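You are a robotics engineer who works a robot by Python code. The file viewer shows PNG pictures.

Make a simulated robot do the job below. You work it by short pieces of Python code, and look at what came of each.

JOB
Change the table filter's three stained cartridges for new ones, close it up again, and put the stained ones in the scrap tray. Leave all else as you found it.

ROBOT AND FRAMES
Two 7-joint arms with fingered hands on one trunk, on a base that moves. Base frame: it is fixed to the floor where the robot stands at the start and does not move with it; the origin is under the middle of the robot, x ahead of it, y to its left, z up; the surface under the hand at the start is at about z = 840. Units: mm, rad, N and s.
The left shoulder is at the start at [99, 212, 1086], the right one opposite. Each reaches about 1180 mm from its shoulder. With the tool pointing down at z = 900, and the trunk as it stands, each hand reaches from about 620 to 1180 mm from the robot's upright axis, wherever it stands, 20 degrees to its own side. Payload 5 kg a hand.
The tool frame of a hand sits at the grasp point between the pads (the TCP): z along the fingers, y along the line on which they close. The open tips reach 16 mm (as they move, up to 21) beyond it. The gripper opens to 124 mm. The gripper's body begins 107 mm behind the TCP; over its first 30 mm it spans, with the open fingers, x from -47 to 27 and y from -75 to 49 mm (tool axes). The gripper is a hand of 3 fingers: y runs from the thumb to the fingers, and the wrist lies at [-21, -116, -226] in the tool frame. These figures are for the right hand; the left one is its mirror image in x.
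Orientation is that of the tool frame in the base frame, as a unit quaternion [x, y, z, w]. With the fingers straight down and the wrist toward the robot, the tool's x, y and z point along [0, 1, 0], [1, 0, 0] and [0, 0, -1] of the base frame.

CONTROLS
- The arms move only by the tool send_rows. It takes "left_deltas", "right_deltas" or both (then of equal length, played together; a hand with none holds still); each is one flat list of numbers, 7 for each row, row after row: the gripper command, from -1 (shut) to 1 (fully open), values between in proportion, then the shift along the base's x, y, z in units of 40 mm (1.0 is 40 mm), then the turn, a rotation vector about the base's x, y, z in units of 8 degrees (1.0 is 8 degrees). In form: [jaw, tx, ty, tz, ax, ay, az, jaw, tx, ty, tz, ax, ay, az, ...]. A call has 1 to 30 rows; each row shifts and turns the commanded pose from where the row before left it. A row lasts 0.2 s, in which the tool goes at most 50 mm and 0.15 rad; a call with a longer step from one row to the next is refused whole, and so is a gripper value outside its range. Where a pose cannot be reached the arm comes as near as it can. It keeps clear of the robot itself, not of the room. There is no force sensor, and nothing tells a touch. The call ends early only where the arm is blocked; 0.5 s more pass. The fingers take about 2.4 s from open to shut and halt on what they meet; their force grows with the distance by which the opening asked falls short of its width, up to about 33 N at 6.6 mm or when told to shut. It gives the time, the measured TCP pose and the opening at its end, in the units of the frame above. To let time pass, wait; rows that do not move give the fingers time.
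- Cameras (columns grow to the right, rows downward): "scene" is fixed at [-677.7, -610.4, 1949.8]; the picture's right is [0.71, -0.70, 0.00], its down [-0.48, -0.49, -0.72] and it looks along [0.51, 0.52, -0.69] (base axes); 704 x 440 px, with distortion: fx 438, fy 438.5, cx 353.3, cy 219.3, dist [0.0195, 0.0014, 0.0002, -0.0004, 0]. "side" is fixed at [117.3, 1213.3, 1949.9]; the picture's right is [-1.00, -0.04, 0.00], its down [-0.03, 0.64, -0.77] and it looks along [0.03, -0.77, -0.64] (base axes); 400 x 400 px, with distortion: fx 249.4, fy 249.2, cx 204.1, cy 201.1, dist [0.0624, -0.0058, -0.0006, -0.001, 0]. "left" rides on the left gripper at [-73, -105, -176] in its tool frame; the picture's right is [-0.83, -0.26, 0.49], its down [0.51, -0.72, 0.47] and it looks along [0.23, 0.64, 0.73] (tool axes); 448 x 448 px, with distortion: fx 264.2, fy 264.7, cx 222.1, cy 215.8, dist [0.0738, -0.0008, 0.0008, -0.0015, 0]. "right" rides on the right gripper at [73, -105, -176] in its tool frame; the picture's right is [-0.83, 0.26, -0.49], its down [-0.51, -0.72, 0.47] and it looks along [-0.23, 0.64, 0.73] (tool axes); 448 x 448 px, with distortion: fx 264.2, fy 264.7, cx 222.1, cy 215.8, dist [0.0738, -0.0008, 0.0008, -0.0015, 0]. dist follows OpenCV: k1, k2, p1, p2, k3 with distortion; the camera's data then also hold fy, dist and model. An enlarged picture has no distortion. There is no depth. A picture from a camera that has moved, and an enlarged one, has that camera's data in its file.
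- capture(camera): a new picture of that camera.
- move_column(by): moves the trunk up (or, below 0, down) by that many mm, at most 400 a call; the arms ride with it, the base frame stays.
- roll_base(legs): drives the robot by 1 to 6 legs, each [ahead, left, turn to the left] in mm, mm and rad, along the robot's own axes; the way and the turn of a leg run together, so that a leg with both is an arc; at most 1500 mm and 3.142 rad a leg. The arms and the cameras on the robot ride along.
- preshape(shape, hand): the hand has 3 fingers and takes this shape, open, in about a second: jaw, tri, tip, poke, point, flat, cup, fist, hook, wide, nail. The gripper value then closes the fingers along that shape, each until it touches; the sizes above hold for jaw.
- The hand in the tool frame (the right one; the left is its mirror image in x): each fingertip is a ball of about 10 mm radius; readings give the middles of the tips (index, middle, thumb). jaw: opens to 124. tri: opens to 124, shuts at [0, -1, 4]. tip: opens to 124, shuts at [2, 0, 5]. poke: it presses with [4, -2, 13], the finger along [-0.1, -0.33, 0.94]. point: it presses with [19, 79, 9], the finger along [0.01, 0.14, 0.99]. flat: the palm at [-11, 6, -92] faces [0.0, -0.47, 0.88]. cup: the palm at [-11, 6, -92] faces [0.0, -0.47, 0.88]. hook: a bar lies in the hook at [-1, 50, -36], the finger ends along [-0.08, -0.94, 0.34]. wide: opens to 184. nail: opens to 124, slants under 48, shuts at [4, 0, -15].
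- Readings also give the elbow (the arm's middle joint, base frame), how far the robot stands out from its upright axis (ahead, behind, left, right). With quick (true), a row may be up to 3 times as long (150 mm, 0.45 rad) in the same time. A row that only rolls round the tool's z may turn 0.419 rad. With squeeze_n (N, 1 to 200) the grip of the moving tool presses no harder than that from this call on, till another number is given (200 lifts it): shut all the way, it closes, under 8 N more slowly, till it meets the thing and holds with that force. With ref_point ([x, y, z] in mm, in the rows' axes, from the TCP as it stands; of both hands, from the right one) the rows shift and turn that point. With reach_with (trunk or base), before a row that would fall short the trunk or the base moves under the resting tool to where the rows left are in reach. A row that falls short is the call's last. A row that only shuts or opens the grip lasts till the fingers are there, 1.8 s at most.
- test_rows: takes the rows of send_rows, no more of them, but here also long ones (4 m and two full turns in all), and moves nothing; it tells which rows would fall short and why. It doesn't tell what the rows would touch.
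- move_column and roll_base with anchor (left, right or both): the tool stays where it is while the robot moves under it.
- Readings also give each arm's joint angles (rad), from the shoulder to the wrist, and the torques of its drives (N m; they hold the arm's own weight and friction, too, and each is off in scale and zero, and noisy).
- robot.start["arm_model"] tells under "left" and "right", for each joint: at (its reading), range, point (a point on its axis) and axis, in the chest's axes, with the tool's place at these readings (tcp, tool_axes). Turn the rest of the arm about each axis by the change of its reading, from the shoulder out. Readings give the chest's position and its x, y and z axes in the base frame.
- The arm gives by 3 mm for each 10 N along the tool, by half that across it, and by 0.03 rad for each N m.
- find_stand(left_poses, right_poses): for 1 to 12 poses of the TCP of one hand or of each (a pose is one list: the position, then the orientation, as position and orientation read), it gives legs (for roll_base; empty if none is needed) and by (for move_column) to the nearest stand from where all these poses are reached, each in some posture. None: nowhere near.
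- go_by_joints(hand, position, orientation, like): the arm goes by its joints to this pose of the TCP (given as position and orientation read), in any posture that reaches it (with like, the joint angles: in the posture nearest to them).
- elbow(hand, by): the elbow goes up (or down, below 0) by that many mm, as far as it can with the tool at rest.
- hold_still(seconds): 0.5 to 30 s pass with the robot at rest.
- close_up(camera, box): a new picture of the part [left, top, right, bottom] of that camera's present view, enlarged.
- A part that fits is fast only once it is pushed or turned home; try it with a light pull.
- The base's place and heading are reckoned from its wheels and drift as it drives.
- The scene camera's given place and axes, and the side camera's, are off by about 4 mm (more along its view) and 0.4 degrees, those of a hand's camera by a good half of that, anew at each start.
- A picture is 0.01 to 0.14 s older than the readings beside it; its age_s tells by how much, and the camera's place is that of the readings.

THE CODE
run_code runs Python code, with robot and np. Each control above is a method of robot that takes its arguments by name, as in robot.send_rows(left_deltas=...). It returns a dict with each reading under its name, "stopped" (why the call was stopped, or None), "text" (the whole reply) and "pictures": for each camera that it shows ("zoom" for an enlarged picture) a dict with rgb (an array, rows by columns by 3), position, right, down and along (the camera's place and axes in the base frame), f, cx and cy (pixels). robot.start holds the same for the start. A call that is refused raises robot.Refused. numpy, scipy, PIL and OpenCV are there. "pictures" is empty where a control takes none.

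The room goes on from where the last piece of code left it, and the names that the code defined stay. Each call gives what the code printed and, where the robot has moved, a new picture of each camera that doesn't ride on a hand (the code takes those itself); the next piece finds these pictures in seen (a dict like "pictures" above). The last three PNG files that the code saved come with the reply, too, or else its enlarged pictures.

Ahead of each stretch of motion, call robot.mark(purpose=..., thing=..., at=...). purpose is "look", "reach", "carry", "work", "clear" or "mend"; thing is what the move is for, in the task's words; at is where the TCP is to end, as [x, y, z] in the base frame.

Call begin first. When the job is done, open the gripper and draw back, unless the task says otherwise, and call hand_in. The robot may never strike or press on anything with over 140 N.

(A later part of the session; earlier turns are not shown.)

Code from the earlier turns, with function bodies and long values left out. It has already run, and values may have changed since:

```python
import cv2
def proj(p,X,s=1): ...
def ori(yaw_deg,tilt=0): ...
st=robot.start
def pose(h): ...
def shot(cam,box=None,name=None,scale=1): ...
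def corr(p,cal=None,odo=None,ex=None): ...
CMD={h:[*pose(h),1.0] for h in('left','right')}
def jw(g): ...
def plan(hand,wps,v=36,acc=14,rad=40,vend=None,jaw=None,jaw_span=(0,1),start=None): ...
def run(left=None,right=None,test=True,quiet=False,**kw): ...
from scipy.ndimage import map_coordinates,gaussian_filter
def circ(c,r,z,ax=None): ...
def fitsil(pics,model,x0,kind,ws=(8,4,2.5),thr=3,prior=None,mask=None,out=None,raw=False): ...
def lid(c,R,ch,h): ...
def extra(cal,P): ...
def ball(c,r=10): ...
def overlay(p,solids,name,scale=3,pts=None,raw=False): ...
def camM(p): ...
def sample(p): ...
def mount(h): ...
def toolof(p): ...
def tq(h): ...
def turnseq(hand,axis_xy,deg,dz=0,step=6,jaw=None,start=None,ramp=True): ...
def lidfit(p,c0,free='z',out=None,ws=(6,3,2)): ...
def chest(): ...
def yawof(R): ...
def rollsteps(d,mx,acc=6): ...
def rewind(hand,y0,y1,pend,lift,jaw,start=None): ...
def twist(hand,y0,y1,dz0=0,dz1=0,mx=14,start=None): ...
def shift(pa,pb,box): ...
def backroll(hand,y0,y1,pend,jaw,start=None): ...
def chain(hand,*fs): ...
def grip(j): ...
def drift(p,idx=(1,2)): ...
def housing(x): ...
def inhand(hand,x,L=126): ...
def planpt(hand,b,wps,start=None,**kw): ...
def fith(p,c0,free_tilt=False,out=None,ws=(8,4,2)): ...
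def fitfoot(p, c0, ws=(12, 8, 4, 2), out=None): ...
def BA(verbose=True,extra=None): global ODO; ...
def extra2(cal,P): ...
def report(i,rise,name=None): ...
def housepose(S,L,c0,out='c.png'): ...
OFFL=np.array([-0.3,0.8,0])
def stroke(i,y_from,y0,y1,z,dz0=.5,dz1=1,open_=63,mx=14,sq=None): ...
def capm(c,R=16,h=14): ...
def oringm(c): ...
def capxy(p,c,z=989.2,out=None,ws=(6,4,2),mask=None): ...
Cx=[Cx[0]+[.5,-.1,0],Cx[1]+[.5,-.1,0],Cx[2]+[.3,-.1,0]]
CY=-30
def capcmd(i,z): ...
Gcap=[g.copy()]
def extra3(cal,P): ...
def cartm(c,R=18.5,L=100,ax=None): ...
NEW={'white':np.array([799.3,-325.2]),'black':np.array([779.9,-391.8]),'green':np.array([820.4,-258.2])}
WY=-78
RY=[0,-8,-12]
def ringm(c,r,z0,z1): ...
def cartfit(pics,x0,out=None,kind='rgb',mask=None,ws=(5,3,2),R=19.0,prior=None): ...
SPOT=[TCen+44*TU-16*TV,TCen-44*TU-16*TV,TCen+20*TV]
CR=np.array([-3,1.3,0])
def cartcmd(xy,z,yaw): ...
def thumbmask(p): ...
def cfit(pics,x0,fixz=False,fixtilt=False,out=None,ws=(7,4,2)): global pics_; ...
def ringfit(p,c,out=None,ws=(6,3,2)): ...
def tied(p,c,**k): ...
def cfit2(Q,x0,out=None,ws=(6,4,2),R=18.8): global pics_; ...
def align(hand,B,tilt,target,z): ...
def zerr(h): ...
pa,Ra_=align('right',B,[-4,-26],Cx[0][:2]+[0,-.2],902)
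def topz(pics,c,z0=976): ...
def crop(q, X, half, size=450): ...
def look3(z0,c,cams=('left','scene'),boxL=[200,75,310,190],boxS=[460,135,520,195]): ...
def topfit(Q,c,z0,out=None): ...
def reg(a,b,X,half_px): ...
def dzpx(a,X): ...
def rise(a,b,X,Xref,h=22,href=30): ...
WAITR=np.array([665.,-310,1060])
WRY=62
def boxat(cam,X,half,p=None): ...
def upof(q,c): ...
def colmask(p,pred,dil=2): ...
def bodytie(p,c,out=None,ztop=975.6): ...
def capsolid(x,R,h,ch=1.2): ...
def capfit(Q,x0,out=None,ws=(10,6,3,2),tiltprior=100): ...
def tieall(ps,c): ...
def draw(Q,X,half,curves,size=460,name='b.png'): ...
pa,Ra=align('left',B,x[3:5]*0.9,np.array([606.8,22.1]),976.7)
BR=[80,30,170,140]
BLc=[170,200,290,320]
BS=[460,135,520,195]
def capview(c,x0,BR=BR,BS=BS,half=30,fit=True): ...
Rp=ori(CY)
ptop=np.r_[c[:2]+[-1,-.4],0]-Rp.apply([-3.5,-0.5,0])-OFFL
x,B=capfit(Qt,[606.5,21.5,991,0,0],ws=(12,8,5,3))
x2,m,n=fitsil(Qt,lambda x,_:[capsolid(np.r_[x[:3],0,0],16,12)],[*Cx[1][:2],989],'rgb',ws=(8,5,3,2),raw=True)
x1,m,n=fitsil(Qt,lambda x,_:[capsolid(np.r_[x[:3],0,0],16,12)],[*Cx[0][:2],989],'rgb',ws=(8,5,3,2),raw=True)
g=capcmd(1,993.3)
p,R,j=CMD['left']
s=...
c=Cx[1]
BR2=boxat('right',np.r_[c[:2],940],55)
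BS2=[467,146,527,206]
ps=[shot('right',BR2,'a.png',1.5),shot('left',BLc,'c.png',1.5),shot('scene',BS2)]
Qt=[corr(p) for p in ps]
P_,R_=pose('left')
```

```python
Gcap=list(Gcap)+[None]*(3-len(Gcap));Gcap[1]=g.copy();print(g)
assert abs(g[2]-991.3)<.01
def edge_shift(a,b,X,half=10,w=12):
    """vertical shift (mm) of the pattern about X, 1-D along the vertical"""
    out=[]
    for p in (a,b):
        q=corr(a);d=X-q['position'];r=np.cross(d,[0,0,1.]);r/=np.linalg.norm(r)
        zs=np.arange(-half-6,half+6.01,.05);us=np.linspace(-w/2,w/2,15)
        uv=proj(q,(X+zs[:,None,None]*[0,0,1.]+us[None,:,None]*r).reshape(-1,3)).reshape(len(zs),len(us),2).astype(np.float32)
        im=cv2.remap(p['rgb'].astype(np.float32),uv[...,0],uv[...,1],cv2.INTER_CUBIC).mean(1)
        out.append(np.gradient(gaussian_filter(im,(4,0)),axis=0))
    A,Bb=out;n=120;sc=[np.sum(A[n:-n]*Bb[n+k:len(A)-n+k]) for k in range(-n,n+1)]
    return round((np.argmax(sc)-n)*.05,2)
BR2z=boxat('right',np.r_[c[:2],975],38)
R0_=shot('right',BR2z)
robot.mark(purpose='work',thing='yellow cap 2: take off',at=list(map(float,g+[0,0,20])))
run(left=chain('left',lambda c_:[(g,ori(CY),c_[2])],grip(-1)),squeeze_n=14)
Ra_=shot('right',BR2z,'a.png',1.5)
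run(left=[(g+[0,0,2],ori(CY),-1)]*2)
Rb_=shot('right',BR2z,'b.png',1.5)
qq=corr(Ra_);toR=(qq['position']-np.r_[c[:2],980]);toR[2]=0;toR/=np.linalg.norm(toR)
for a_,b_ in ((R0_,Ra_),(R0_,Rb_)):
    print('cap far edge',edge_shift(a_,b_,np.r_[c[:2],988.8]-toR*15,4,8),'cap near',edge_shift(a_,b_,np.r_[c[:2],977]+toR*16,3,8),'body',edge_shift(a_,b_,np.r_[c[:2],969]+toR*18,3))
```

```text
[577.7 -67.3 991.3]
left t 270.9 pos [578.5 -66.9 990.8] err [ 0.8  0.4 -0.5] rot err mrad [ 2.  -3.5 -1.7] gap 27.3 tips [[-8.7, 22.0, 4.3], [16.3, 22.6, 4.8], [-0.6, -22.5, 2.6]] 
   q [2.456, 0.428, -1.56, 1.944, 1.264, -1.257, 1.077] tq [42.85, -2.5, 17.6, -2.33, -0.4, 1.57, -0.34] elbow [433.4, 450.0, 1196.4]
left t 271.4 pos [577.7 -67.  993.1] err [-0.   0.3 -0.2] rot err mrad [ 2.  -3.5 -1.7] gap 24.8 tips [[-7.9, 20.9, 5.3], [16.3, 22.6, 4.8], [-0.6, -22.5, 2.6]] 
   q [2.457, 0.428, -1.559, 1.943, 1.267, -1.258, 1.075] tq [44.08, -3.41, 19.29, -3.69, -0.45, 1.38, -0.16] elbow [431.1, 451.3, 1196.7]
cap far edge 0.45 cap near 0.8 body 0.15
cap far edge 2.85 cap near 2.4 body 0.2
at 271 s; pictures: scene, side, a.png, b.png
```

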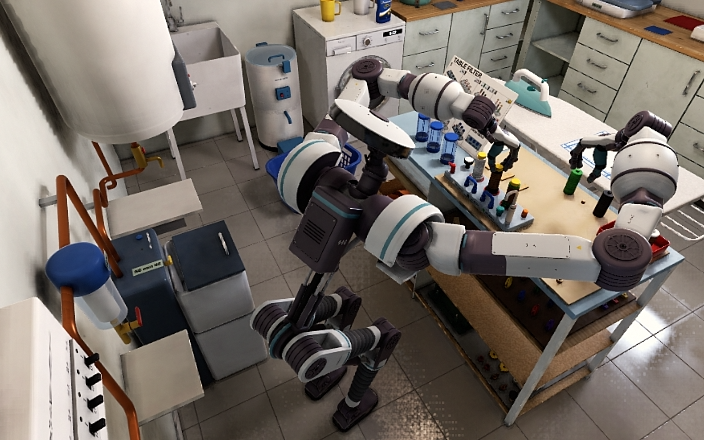

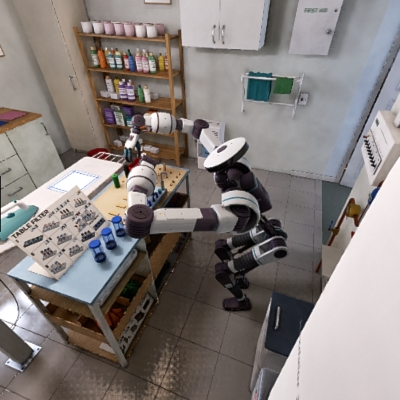

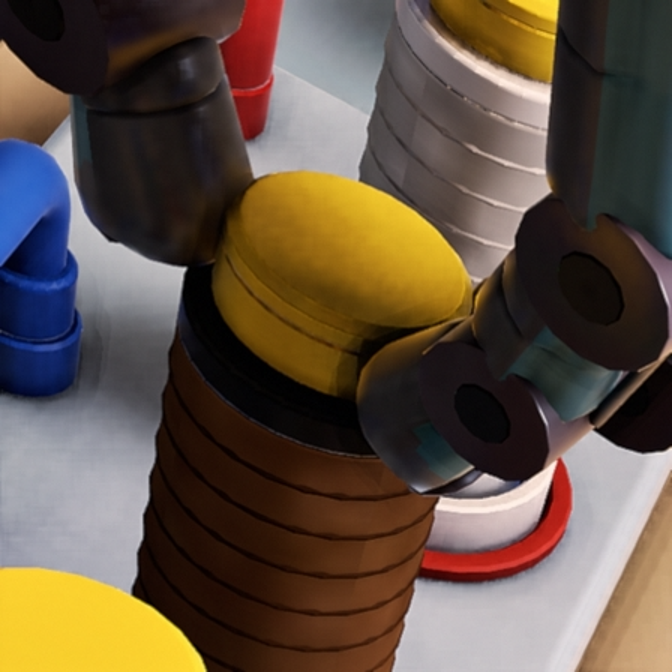

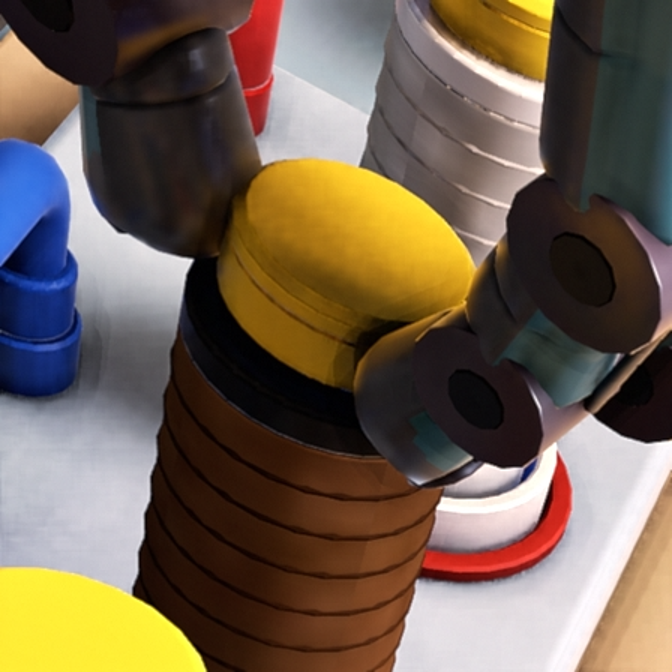

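```python
WAIT2=np.array([640.,200,1050])
p,R,j=CMD['left']
sl=plan('left',[(np.r_[p[:2],1035],R,14),(np.array([605.,30,1050]),ori(-48)),(WAIT2,ori(WY))],rad=[20,50],acc=12)
gr=cartcmd(Cx[1],959,RY[1]);print(gr)
sr=plan('right',[(np.array([625.,-170,1055]),ori(20)),(np.r_[gr[:2],1040],ori(RY[1])),(gr,ori(RY[1]),16)],rad=[50,30])
sr=[tuple(CMD['right'])]*5+sr
for k in range(max(len(sr),len(sl))):
    a=sr[min(k,len(sr)-1)][0];b=sl[min(k,len(sl)-1)][0];print(k,a.round(0),b.round(0),round(np.linalg.norm((a-b)[:2])))
robot.mark(purpose='reach',thing='stained carbon cartridge (cap 2 is held aside)',at=list(map(float,gr)))
run(left=sl,right=sr)
Rr=shot('right',[120,200,280,360],'a.png',1.5)
BL2=boxat('left',np.r_[c[:2],930],55);print(BL2)
L=shot('left',BL2,'b.png',1.5)
S=shot('scene',BS2,'c.png',1.5)
P_,R_=pose('right');print(R_.inv().apply(np.r_[c[:2],960]-P_),CR)
```

```text
[579.3 -60.7 958.4]
0 [ 665. -310. 1060.] [578. -67. 999.] 258
1 [ 665. -310. 1060.] [ 578.  -67. 1012.] 258
2 [ 665. -310. 1060.] [ 578.  -66. 1024.] 259
3 [ 665. -310. 1060.] [ 580.  -61. 1033.] 264
4 [ 665. -310. 1060.] [ 584.  -43. 1039.] 279
5 [ 664. -306. 1060.] [ 593.  -13. 1043.] 301
6 [ 660. -293. 1059.] [ 602.   20. 1047.] 318
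7 [ 654. -272. 1059.] [ 609.   53. 1049.] 328
8 [ 648. -250. 1058.] [ 616.   86. 1050.] 337
9 [ 642. -228. 1057.] [ 623.  119. 1050.] 348
10 [ 635. -206. 1056.] [ 630.  153. 1050.] 358
11 [ 628. -183. 1055.] [ 636.  179. 1050.] 362
12 [ 620. -159. 1053.] [ 639.  195. 1050.] 354
13 [ 610. -133. 1050.] [ 640.  200. 1050.] 335
14 [ 599. -107. 1046.] [ 640.  200. 1050.] 310
15 [ 588.  -81. 1043.] [ 640.  200. 1050.] 286
16 [ 582.  -67. 1035.] [ 640.  200. 1050.] 274
17 [ 580.  -63. 1025.] [ 640.  200. 1050.] 269
18 [ 579.  -61. 1012.] [ 640.  200. 1050.] 268
19 [579. -61. 996.] [ 640.  200. 1050.] 268
20 [579. -61. 980.] [ 640.  200. 1050.] 268
21 [579. -61. 965.] [ 640.  200. 1050.] 268
22 [579. -61. 958.] [ 640.  200. 1050.] 268
left t 276.5 pos [ 640.4  199.7 1048.2] err [ 0.4 -0.3 -1.8] rot err mrad [-2.2  1.8  3. ] gap 22.2 tips [[-9.4, 19.7, 4.9], [14.9, 21.9, 4.2], [0.0, -22.2, 3.9]] 
   q [2.297, 0.827, -1.302, 1.67, 1.972, -1.325, -0.478] tq [43.44, -5.48, 18.25, -0.43, 1.34, 1.91, -0.31] elbow [337.4, 612.1, 1128.9]
right t 276.5 pos [579.7 -59.9 957.2] err [ 0.4  0.8 -1.2] rot err mrad [-5.6  0.4  2.4] gap 54.3 tips [[7.5, 35.6, 4.9], [-16.2, 36.9, 5.2], [0.9, -37.8, 3.1]] 
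   q [-0.379, 2.318, 1.157, 2.199, 1.223, -1.314, 1.559] tq [36.24, 9.34, 13.98, -7.26, -0.98, 0.33, -0.15] elbow [295.6, -467.7, 1258.8]
[np.float64(220.5444899475754), np.float64(75.87764971281516), np.float64(330.5444899475754), np.float64(185.87764971281516)]
[-3.5  1.7 -2.8] [-3.   1.3  0. ]
at 276 s; pictures: scene, side, a.png, b.png, c.png
```

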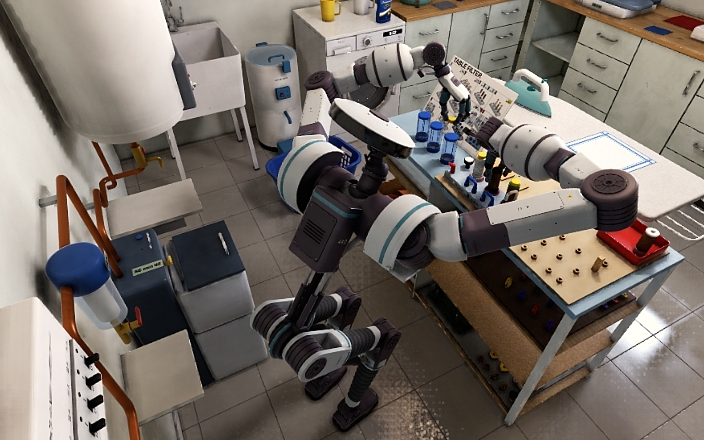

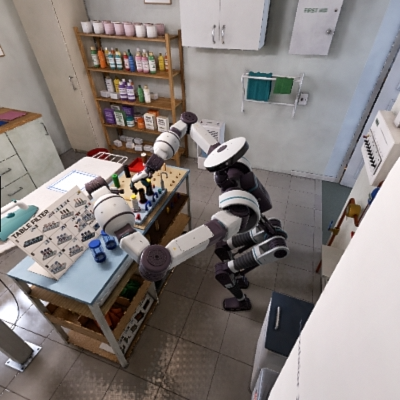

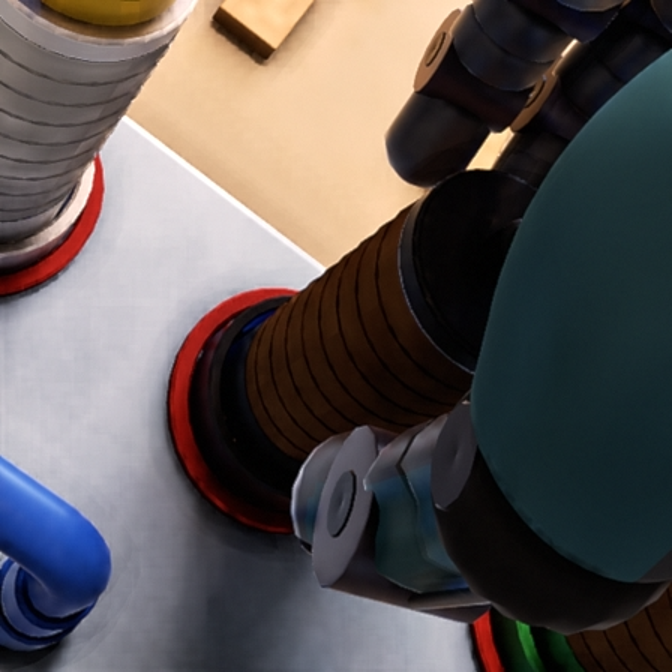

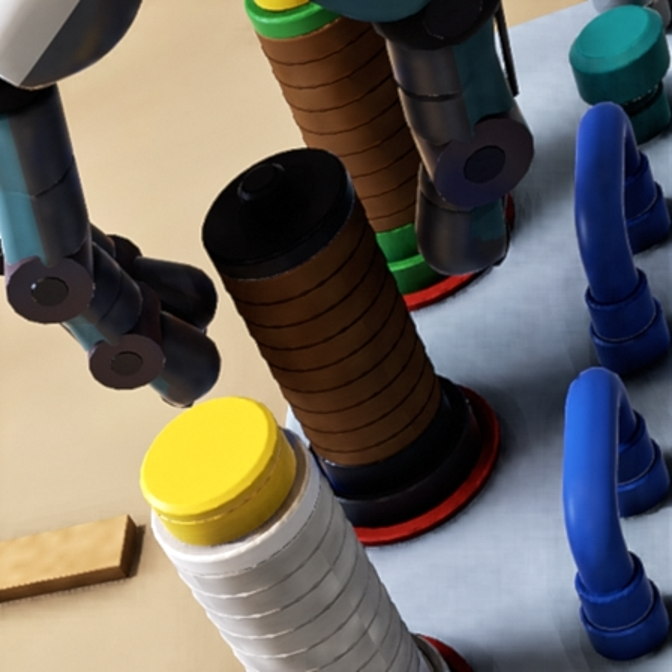

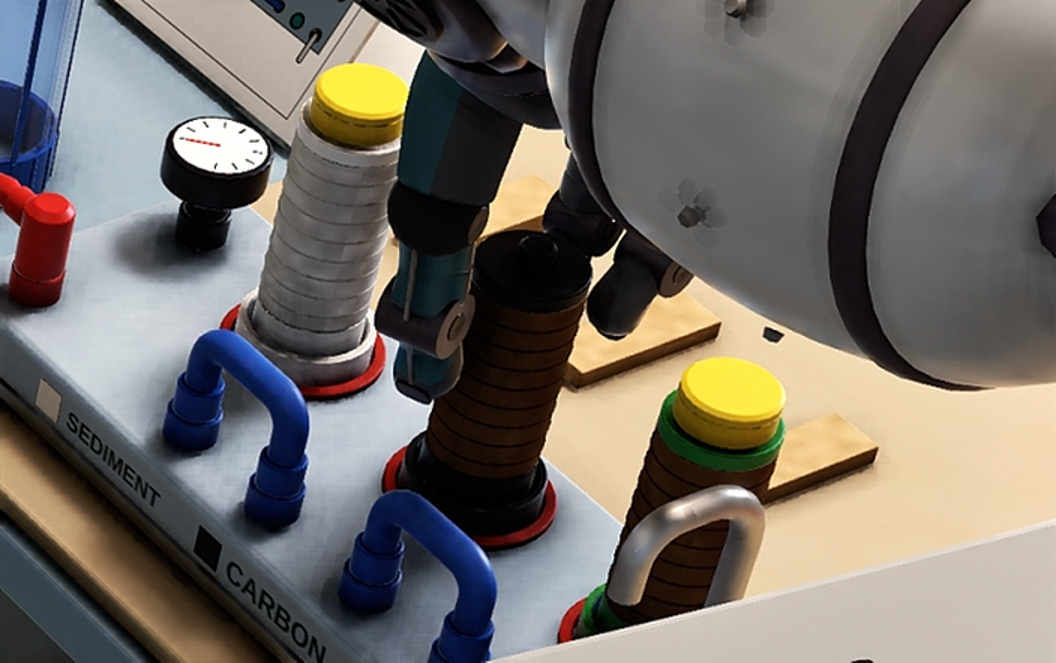

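```python
c=Cx[1]
Q0=tieall([L,S,Rr],c);old2=topfit(Q0,c,975.6);print('old top',old2)
L0=L
robot.mark(purpose='work',thing='stained carbon cartridge: pull out',at=list(map(float,gr+[0,0,60])))
run(right=chain('right',grip(-1)),squeeze_n=22)
L1=shot('left',BL2)
run(right=[(gr+[0,0,2],ori(RY[1]),-1)]*2)
L2=shot('left',BL2,'a.png',1.5)
Xr=np.r_[Cx[0][:2]+[0,16],984]
for b_ in (L1,L2): rise(L0,b_,np.r_[c[:2],976],Xr,h=50,href=40)
```

```text
old top [  0.3  -0.  975.5]
right t 278.0 pos [580.  -59.4 957.5] err [ 0.7  1.3 -0.9] rot err mrad [-5.6  0.4  2.4] gap 30.4 tips [[8.9, 22.4, 4.4], [-15.7, 24.0, 3.5], [-0.2, -27.7, 2.7]] 
   q [-0.379, 2.32, 1.159, 2.199, 1.223, -1.314, 1.559] tq [35.76, 8.55, 13.84, -6.46, -1.05, 0.35, -0.15] elbow [299.3, -467.4, 1261.4]
right t 278.9 pos [579.1 -59.3 958.7] err [-0.2  1.4 -1.7] rot err mrad [-5.6  0.4  2.4] gap 28.7 tips [[8.6, 21.0, 5.5], [-15.6, 24.3, 3.3], [-0.1, -25.6, 2.9]] 
   q [-0.377, 2.32, 1.159, 2.197, 1.227, -1.316, 1.557] tq [36.47, 8.6, 14.29, -7.14, -1.08, 0.29, -0.16] elbow [299.7, -470.5, 1258.4]
  shift [ 3.7 -4.3] 0.955 ref [ 0.6 -1.1] 0.996 px/mm [-1.  -2.1] => rise 0.63 side px 4.15
  shift [ 0.1 -7.4] 0.961 ref [ 0.6 -1.2] 0.995 px/mm [-1.  -2.1] => rise 2.47 side px 2.23
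at 279 s; pictures: scene, side, a.png
```

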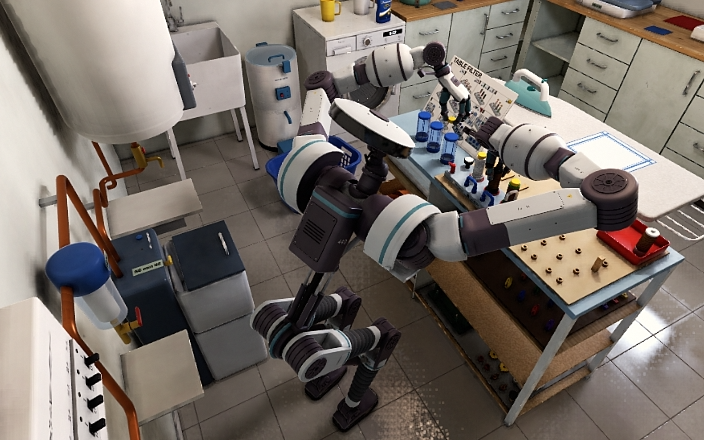

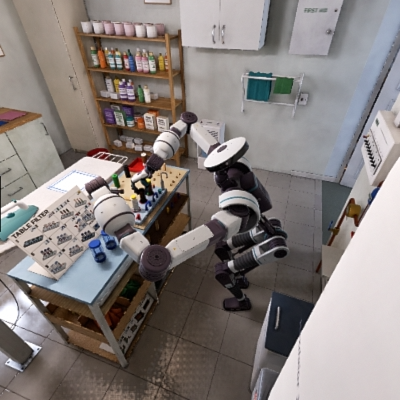

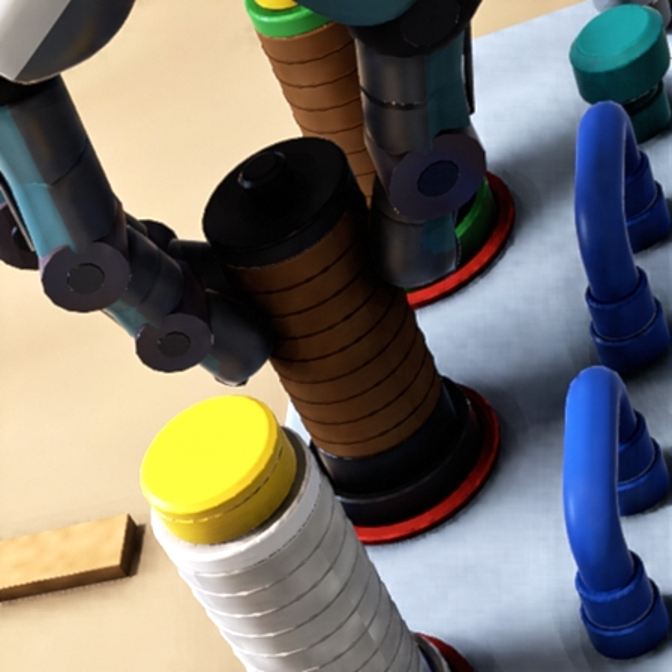

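```python
b2=np.array([-3.0,0.3,82.3])
def totray(i,b,spot):
    c=Cx[i];R0_=CMD['right'][1];B0=CMD['right'][0]+R0_.apply(b)
    wps=[(np.r_[B0[:2],925],R0_,14),(np.array([B0[0]+75,B0[1]-28,938]),ori(-14)),(np.array([695.,-330,938]),ori(-17)),(np.r_[spot,925],ori(-17)),(np.r_[spot,858],ori(-17),20),(np.r_[spot,847.5],ori(-17),6)]
    return planpt('right',b,wps,rad=[16,45,70,35,1])
s=totray(1,b2,SPOT[1])
for p,R,j in s: print((p+R.apply(b2)).round(0),end=' ')
robot.mark(purpose='carry',thing='stained carbon cartridge to the scrap tray',at=list(map(float,s[-1][0])))
run(right=s)
Rr=shot('right',[90,170,290,370],'a.png',1.5)
S=shot('scene',[590,195,690,275],'b.png',1.5)
```

```text
[579. -64. 885.] [579. -64. 898.] [579. -64. 912.] [583. -65. 922.] [600. -71. 929.] [630. -84. 934.] [ 651. -105.  937.] [ 662. -136.  938.] [ 668. -171.  938.] [ 674. -205.  938.] [ 680. -240.  938.] [ 685. -274.  938.] [ 691. -309.  937.] [ 695. -344.  936.] [ 699. -378.  934.] [ 702. -413.  931.] [ 706. -448.  928.] [ 708. -471.  920.] [ 708. -480.  908.] [ 709. -482.  891.] [ 709. -482.  871.] [ 709. -482.  858.] [ 709. -482.  852.] [ 709. -482.  848.] right t 284.2 pos [ 708.1 -478.5  929.9] err [-1.   0.8  0.1] rot err mrad [-6.  -2.   0.1] gap 28.2 tips [[7.7, 21.0, 4.9], [-15.9, 23.3, 3.9], [-1.3, -25.7, 2.5]] 
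   q [-0.433, 1.899, 1.068, 1.637, 1.285, -1.045, 0.778] tq [32.95, 19.3, 15.69, -3.81, -0.49, 0.74, -0.09] elbow [165.6, -584.4, 1161.4]
at 284 s; pictures: scene, side, a.png, b.png
```

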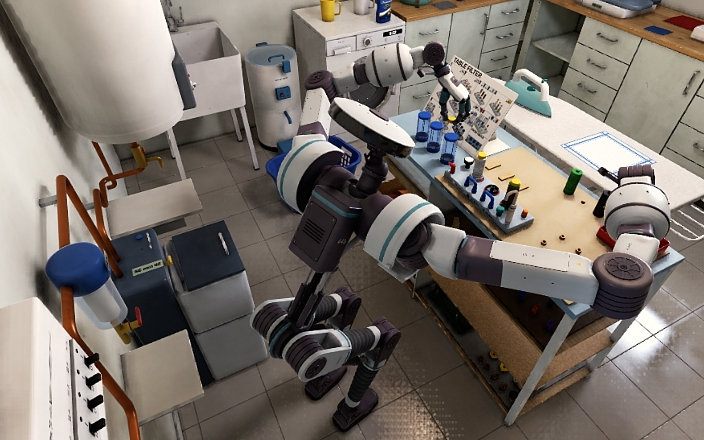

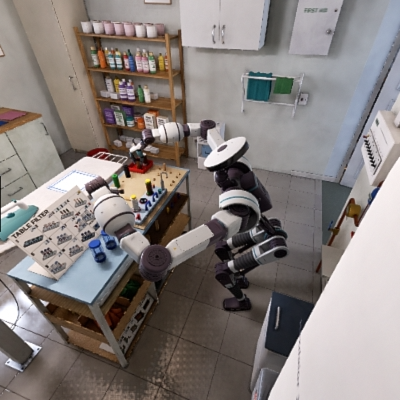

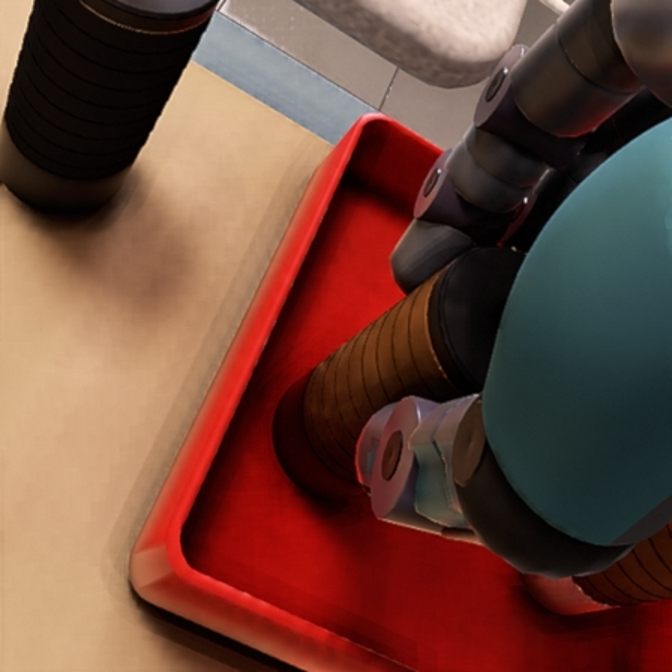

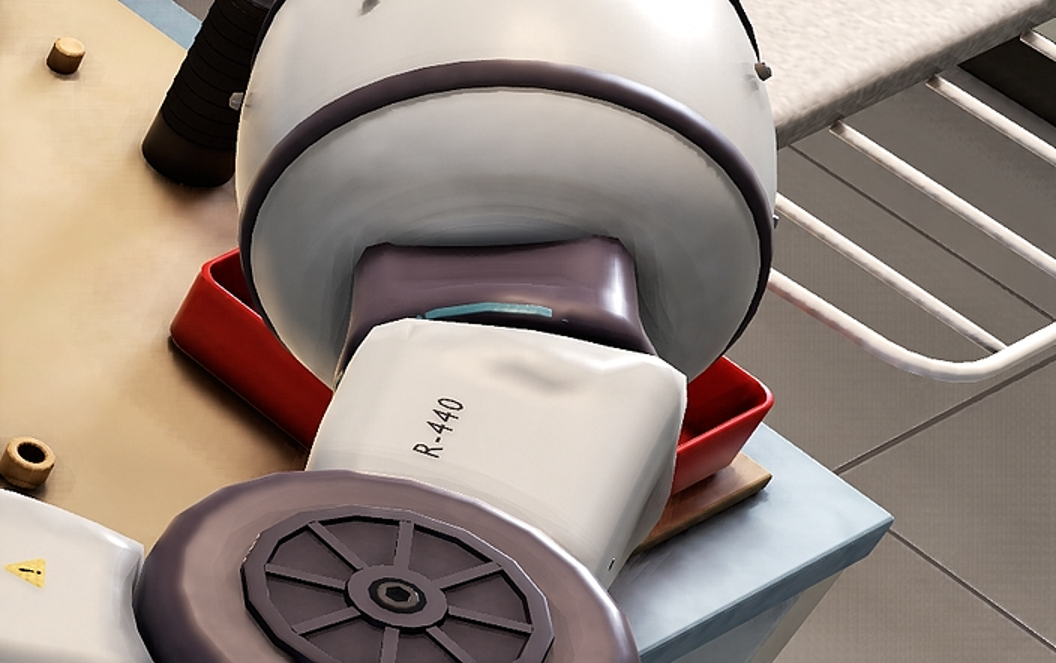

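```python
p,R,j=CMD['right']
gn=cartcmd(NEW['black'],929,-15)+[-1.0,0,0];print(gn)
robot.mark(purpose='reach',thing='new black carbon cartridge',at=list(map(float,gn)))
s=chain('right',grip(jw(54)),lambda c_:plan('right',[(np.r_[p[:2],995],R,18),(np.r_[gn[:2],995],ori(-15)),(gn,ori(-15),14)],v=28,rad=18,start=c_))
for p_,R_,j in s: print(p_.round(0),end=' ')
run(right=s)
Rr=shot('right',[120,200,280,360],'a.png',1.5)
qq=corr(Rr);P_,R_=pose('right')
x,m,n=fitsil([qq],lambda x,_:[cartm(np.r_[x[:2],945.7],18.8,100)],NEW['black'],'rgb',ws=(12,8,4,2),raw=True,out='b.png',mask=thumbmask([qq]))
print(x,NEW['black'],m,R_.inv().apply(np.r_[x,930]-P_))
```

```text
[ 777.7 -388.9  928.4]
[ 709. -479.  930.] [ 709. -479.  937.] [ 709. -479.  954.] [ 709. -479.  972.] [ 711. -477.  988.] [ 719. -466.  995.] [ 736. -444.  995.] [ 753. -422.  995.] [ 769. -400.  995.] [ 776. -391.  988.] [ 778. -389.  977.] [ 778. -389.  963.] [ 778. -389.  949.] [ 778. -389.  935.] [ 778. -389.  928.] right t 288.7 pos [ 778.2 -388.5  929. ] err [0.5 0.4 0.6] rot err mrad [-2.4  3.2 -2. ] gap 52.9 tips [[8.0, 37.1, 4.8], [-15.9, 36.7, 4.5], [-0.1, -37.9, 2.7]] 
   q [-0.501, 2.108, 1.08, 1.539, 1.316, -1.011, 0.866] tq [40.67, 14.64, 16.75, -5.46, -0.66, 1.02, -0.16] elbow [247.1, -534.9, 1189.3]
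[ 779.3 -392.5] [ 779.9 -391.8] 0.4755405577382561 [-3.6  2.1 -1. ]
at 289 s; pictures: scene, side, a.png, b.png
```

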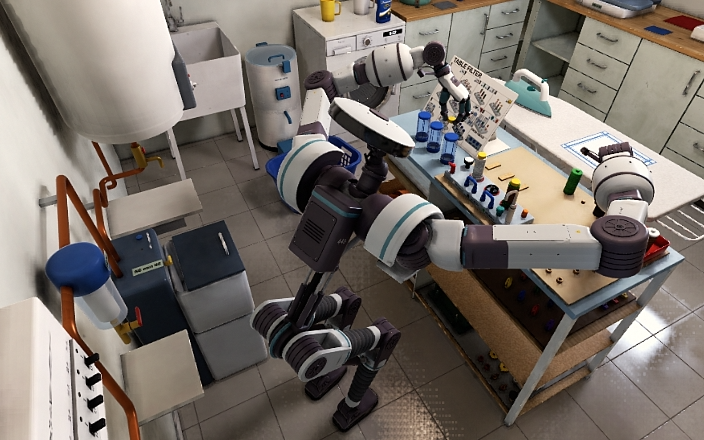

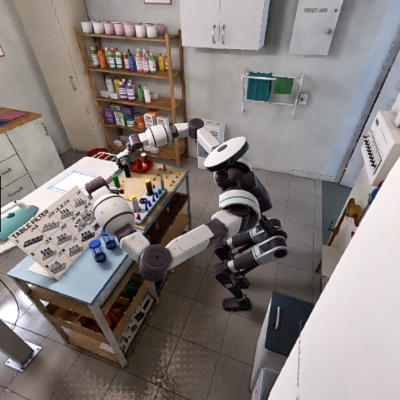

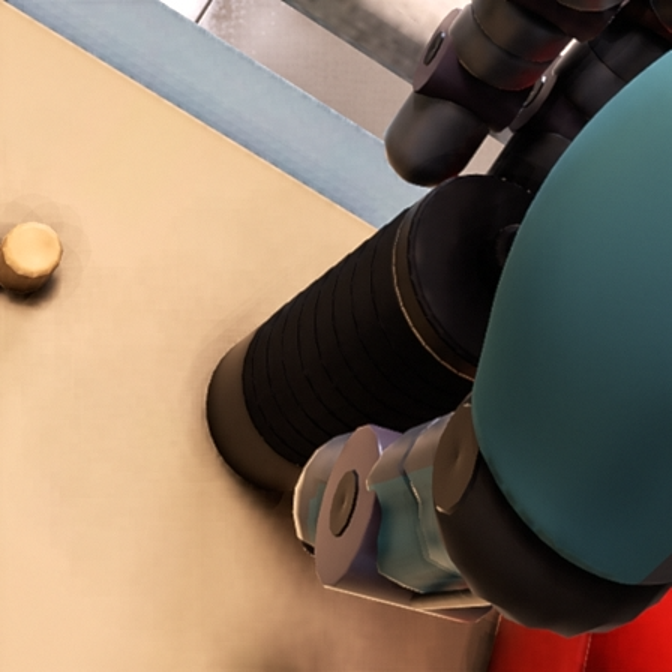

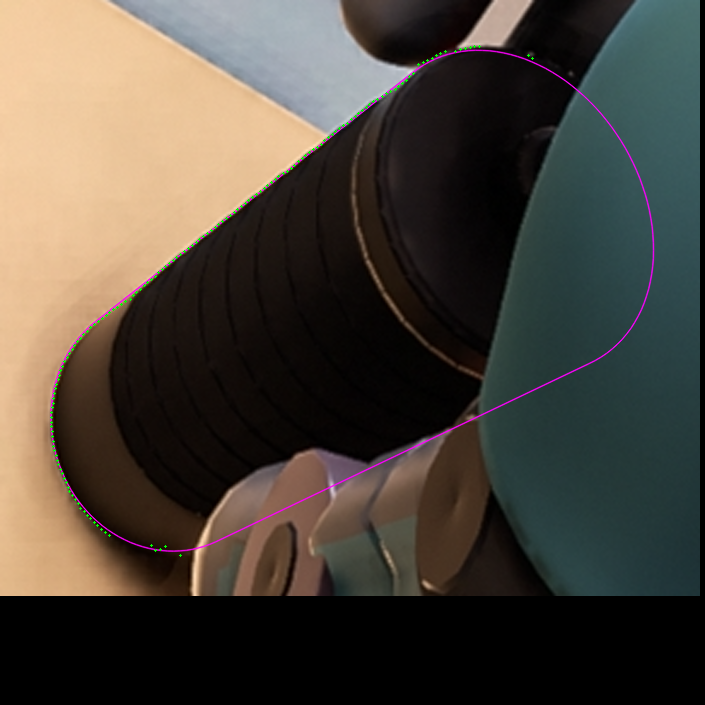

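```python
bn2=np.array([-3.0,0.3,83.0])
def tosocket(i,b,start):
    c=Cx[i];B0=start[0]+start[1].apply(b);e=np.array([np.cos(np.radians(-17)),np.sin(np.radians(-17))])
    wps=[(np.r_[B0[:2],900],start[1],18),(np.r_[c[:2]+e*85,925],ori(RY[i])),(np.r_[c[:2],922],ori(RY[i]),22),(np.r_[c[:2],903],ori(RY[i]),10)]
    return planpt('right',b,wps,rad=[30,50,14],start=start)
s=chain('right',grip(-1),lambda c_:tosocket(1,bn2,c_))
for p,R,j in s: print((p+R.apply(bn2)).round(0),end=' ')
robot.mark(purpose='carry',thing='new black carbon cartridge to socket 2',at=list(map(float,s[-1][0])))
run(right=s,squeeze_n=22)
c=Cx[1]
ps=[shot('right',[120,200,280,360]),shot('left',BL2),shot('scene',BS2)];Q=tieall(ps,c)
x,B=cfit2(Q,[*c[:2],1003,0,0],out='a.png',ws=(10,6,4,2));print(B[:2]-c[:2])
```

```text
[ 777. -392.  845.] [ 777. -392.  852.] [ 777. -392.  869.] [ 776. -390.  884.] [ 774. -383.  895.] [ 766. -362.  902.] [ 753. -329.  905.] [ 741. -296.  908.] [ 728. -263.  911.] [ 716. -230.  913.] [ 704. -198.  916.] [ 691. -165.  919.] [ 679. -132.  921.] [ 664. -104.  923.] [649. -89. 924.] [631. -80. 924.] [611. -73. 923.] [591. -67. 922.] [583. -64. 917.] [581. -64. 909.] [581. -64. 903.] right t 294.1 pos [582.2 -59.3 985.2] err [ 1.2  1.2 -0.8] rot err mrad [-2.8  0.2 -3.3] gap 28.8 tips [[9.4, 21.3, 4.7], [-14.7, 23.0, 3.9], [-0.8, -26.8, 2.4]] 
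   q [-0.346, 2.323, 1.175, 2.175, 1.276, -1.328, 1.529] tq [36.59, 9.28, 14.02, -7.05, -1.1, 0.5, -0.14] elbow [294.0, -466.7, 1269.8]
top [ 582.   -63.5 1001.8] tilt [-12.1  -4.2] bottom [582.4 -64.7 901.8] res 0.34
[ 1.6 -1.2]
at 294 s; pictures: scene, side, a.png
```

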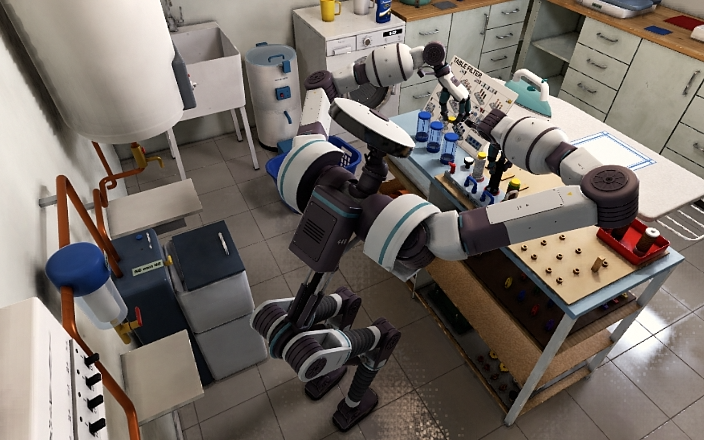

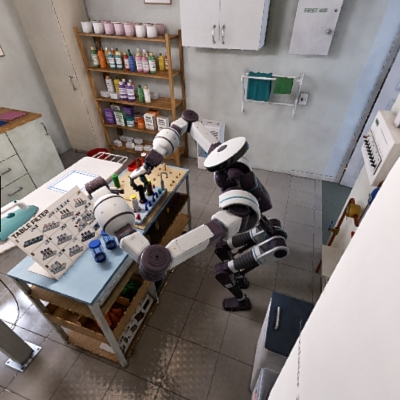

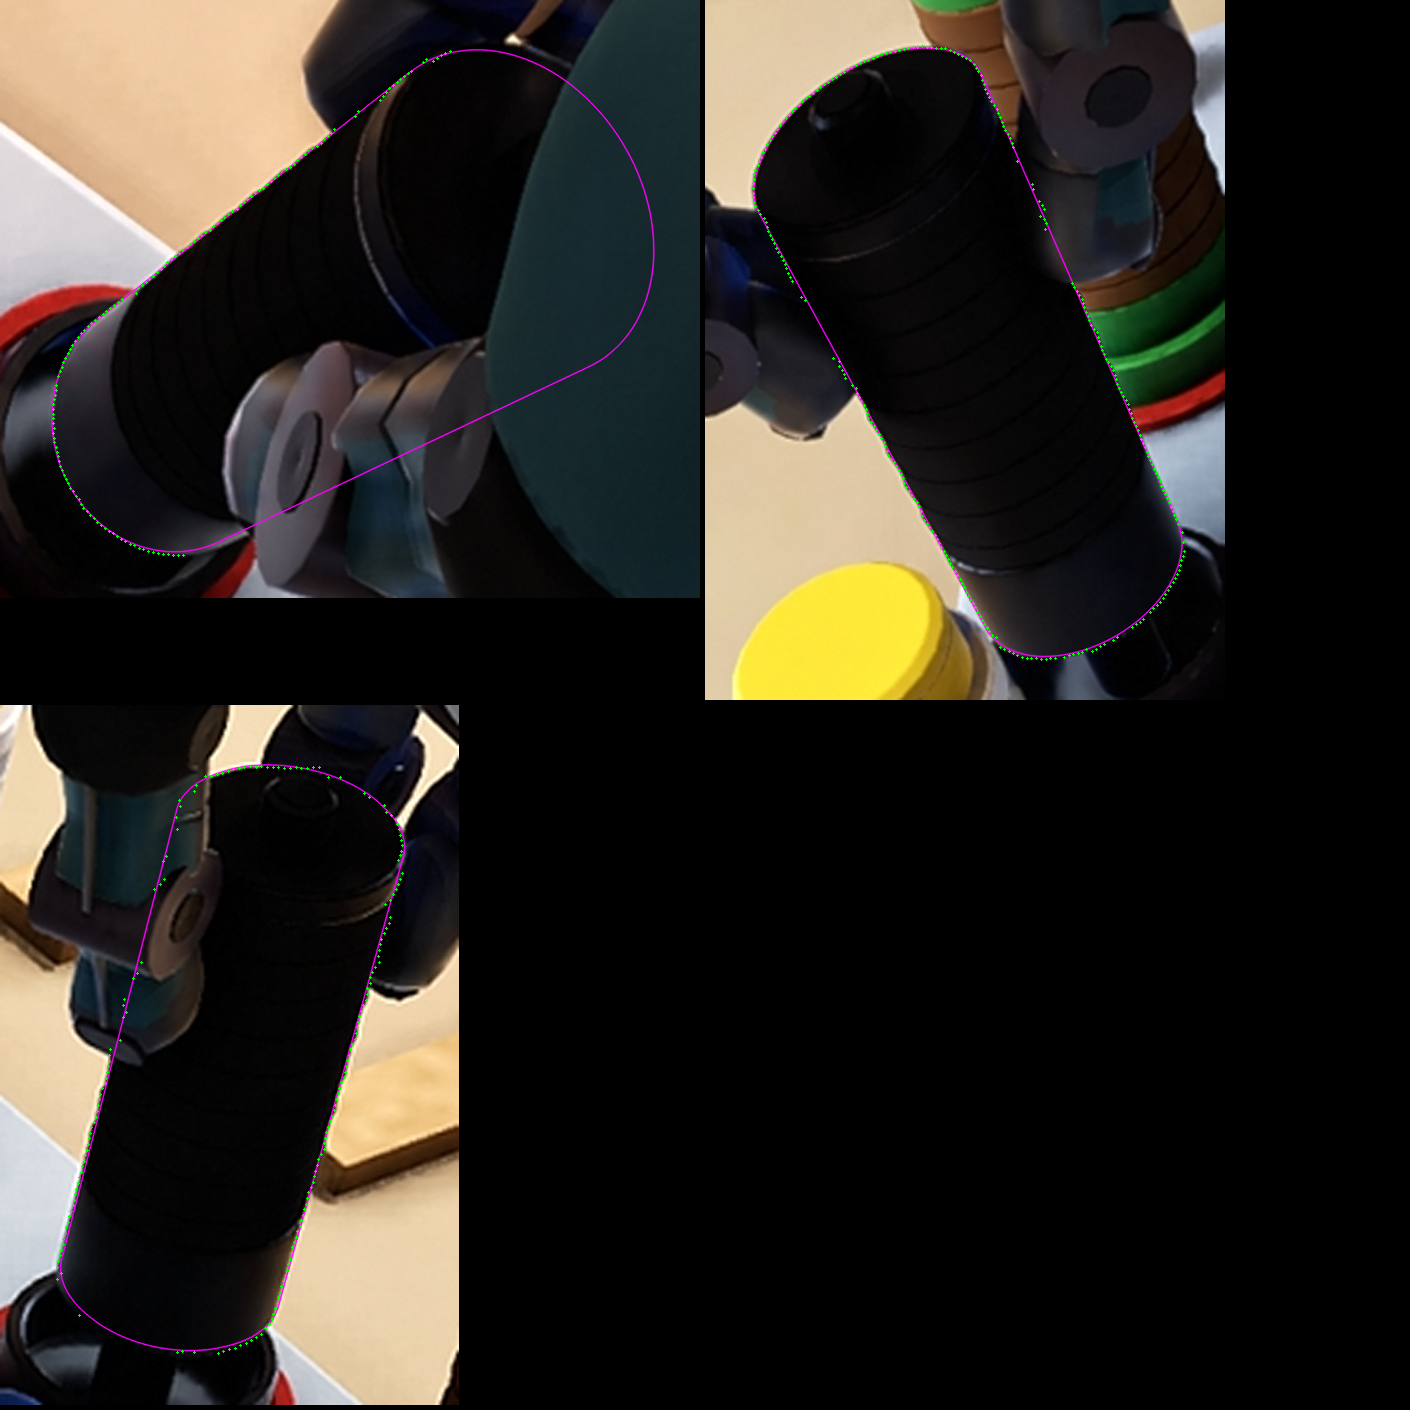

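```python
pa,Ra=align('right',B,x[3:5]*0.8,c,875.6);SEAT2=pa.copy()
robot.mark(purpose='work',thing='new black carbon cartridge: press home in socket 2',at=list(map(float,pa)))
s=plan('right',[(pa+[0,0,23],Ra,5),(pa+[0,0,-7],Ra,7)],v=8,acc=5,rad=1)
for p,R,j in s: print((p-pa).round(1),end=' ')
run(right=s)
Q=tieall([shot('left',BL2,'a.png',1.5),shot('scene',BS2)],c);print(topfit(Q,c,975.6),'old',old2)
```

```text
[ 0.5 -0.1 24.3] [ 0.   0.  19.2] [ 0.  0. 13.] [0.  0.  6.8] [0.  0.  0.5] [ 0.  0. -5.] [ 0.  0. -7.] right t 296.0 pos [581.8 -58.4 957.1] err [2.1 1.8 4.2] rot err mrad [-0.1 -8.2 -4.8] gap 28.8 tips [[9.4, 21.3, 4.7], [-15.2, 23.4, 3.4], [-0.8, -26.8, 2.4]] 
   q [-0.386, 2.314, 1.159, 2.196, 1.218, -1.306, 1.567] tq [28.92, 9.6, 7.95, -4.55, -0.08, -0.1, -0.35] elbow [298.5, -469.8, 1259.4]
[  0.3   0.6 975.6] old [  0.3  -0.  975.5]
at 296 s; pictures: scene, side, a.png
```

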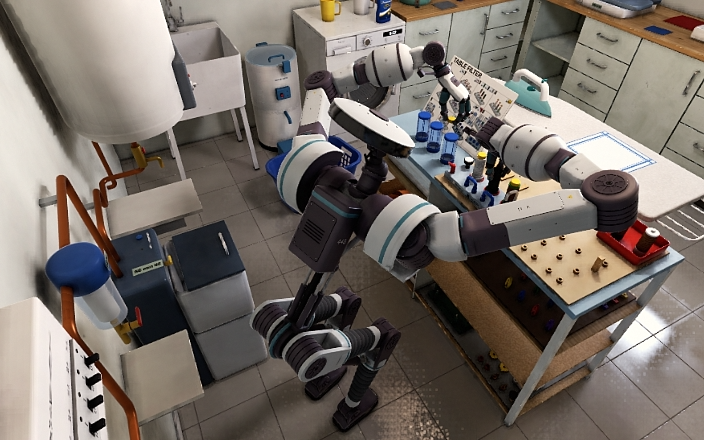

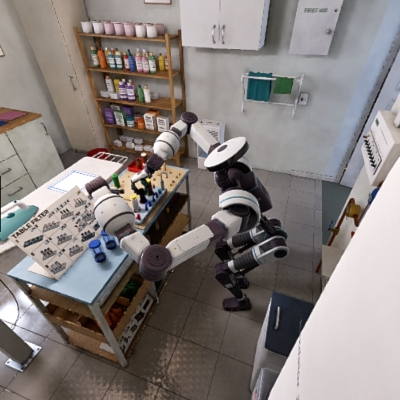

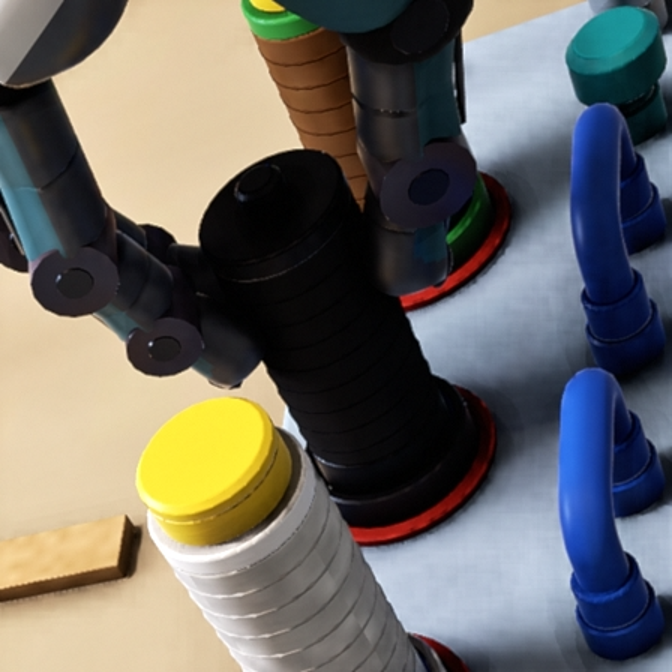

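```python
robot.mark(purpose='clear',thing='new black carbon cartridge',at=list(map(float,WAITR)))
run(right=chain('right',lambda c_:plan('right',[(SEAT2+[0,0,-1.5],Ra)],v=8,acc=8,start=c_),grip(jw(54))),quiet=True)
Q=tieall([shot('left',BL2),shot('scene',BS2)],c);top2=topfit(Q,c,975.6);print('free',top2)
sr=plan('right',[(np.r_[SEAT2[:2],1045.],ori(RY[1]),22),(np.array([630,-180,1062.]),ori(22)),(WAITR,ori(WRY))],rad=[25,60])
hov=Gcap[1]+[0,0,14]
sl=plan('left',[(np.array([hov[0]+12,hov[1]+45,1042]),ori(CY-5)),(hov,ori(CY),15)],rad=30)
sl=[tuple(CMD['left'])]*5+sl
for k in range(max(len(sr),len(sl))):
    a=sr[min(k,len(sr)-1)][0];b=sl[min(k,len(sl)-1)][0];print(k,a.round(0),b.round(0),round(np.linalg.norm((a-b)[:2])))
robot.mark(purpose='carry',thing='yellow cap 2 onto the new black cartridge',at=list(map(float,hov)))
run(left=sl,right=sr)
BR2=boxat('right',np.r_[c[:2],945],62)
ps=[shot('right',BR2),shot('left',BLc),shot('scene',BS2)];Qt=tieall(ps,c)
for p,q in zip(ps,Qt): print(p['cam'],q['position']-corr(p)['position'])
x,B=capfit([Qt[0],Qt[2]],[*c[:2],1004,0,0],ws=(12,8,5,3))
x,B=capfit(Qt,x,ws=(8,5,3))
t=np.r_[c[:2]+top2[:2],975.7]
draw(Qt,np.r_[c[:2],988],30,[circ(t,18.8,-1,None),circ(t,5.5,0,None),circ(x[:3],16,-12,x[3:5]/1000),circ(x[:3],16,-1.2,x[3:5]/1000)])
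```

```text
free [  0.1  -0.4 975.1]
0 [580. -60. 965.] [ 640.  200. 1050.] 267
1 [580. -60. 983.] [ 640.  200. 1050.] 267
2 [ 580.  -60. 1005.] [ 640.  200. 1050.] 267
3 [ 580.  -60. 1026.] [ 640.  200. 1050.] 267
4 [ 582.  -66. 1041.] [ 640.  200. 1050.] 272
5 [ 590.  -84. 1048.] [ 639.  194. 1050.] 282
6 [ 601. -111. 1052.] [ 634.  175. 1049.] 287
7 [ 612. -137. 1056.] [ 627.  144. 1048.] 281
8 [ 622. -163. 1059.] [ 620.  110. 1047.] 272
9 [ 631. -187. 1061.] [ 612.   76. 1046.] 263
10 [ 638. -209. 1061.] [ 604.   42. 1044.] 254
11 [ 644. -231. 1061.] [ 597.    8. 1043.] 244
12 [ 650. -253. 1061.] [ 591.  -16. 1039.] 244
13 [ 655. -274. 1061.] [ 588.  -29. 1034.] 254
14 [ 661. -294. 1060.] [ 585.  -40. 1027.] 265
15 [ 664. -306. 1060.] [ 582.  -51. 1018.] 267
16 [ 665. -310. 1060.] [ 579.  -62. 1009.] 262
17 [ 665. -310. 1060.] [ 578.  -67. 1005.] 258
left t 301.7 pos [ 578.1  -64.3 1004.4] err [ 0.4  3.  -0.9] rot err mrad [ 0.   0.  -4.4] gap 22.1 tips [[-8.3, 19.1, 5.4], [16.3, 21.0, 4.1], [-1.1, -22.5, 4.0]] 
   q [2.464, 0.429, -1.555, 1.936, 1.286, -1.255, 1.063] tq [43.18, -1.79, 19.57, -3.85, -0.45, 1.54, -0.22] elbow [426.9, 449.4, 1203.4]
right t 301.7 pos [ 664.4 -310.  1059.9] err [-0.6  0.  -0.1] rot err mrad [-1.5  2.4 -2.2] gap 53.2 tips [[9.8, 36.6, 5.0], [-15.3, 37.3, 4.6], [0.4, -38.3, 2.7]] 
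   q [-0.51, 2.03, 1.386, 1.504, 2.154, -1.283, -0.7] tq [37.92, 14.4, 16.14, -4.45, 0.42, 0.91, -0.09] elbow [219.9, -555.3, 1182.5]
right [-0.4 -1.1  0. ]
left [0.3 0.4 0. ]
scene [-0.9 -0.3  0. ]
cap [ 582.1  -61.1 1002.1   27.7   31.9] bottom [581.7 -60.8 990.1] res 0.25 174
cap [ 582.3  -61.9 1002.7   28.9   53.4] bottom [581.6 -61.6 990.7] res 0.25 264
at 302 s; pictures: scene, side, b.png
```

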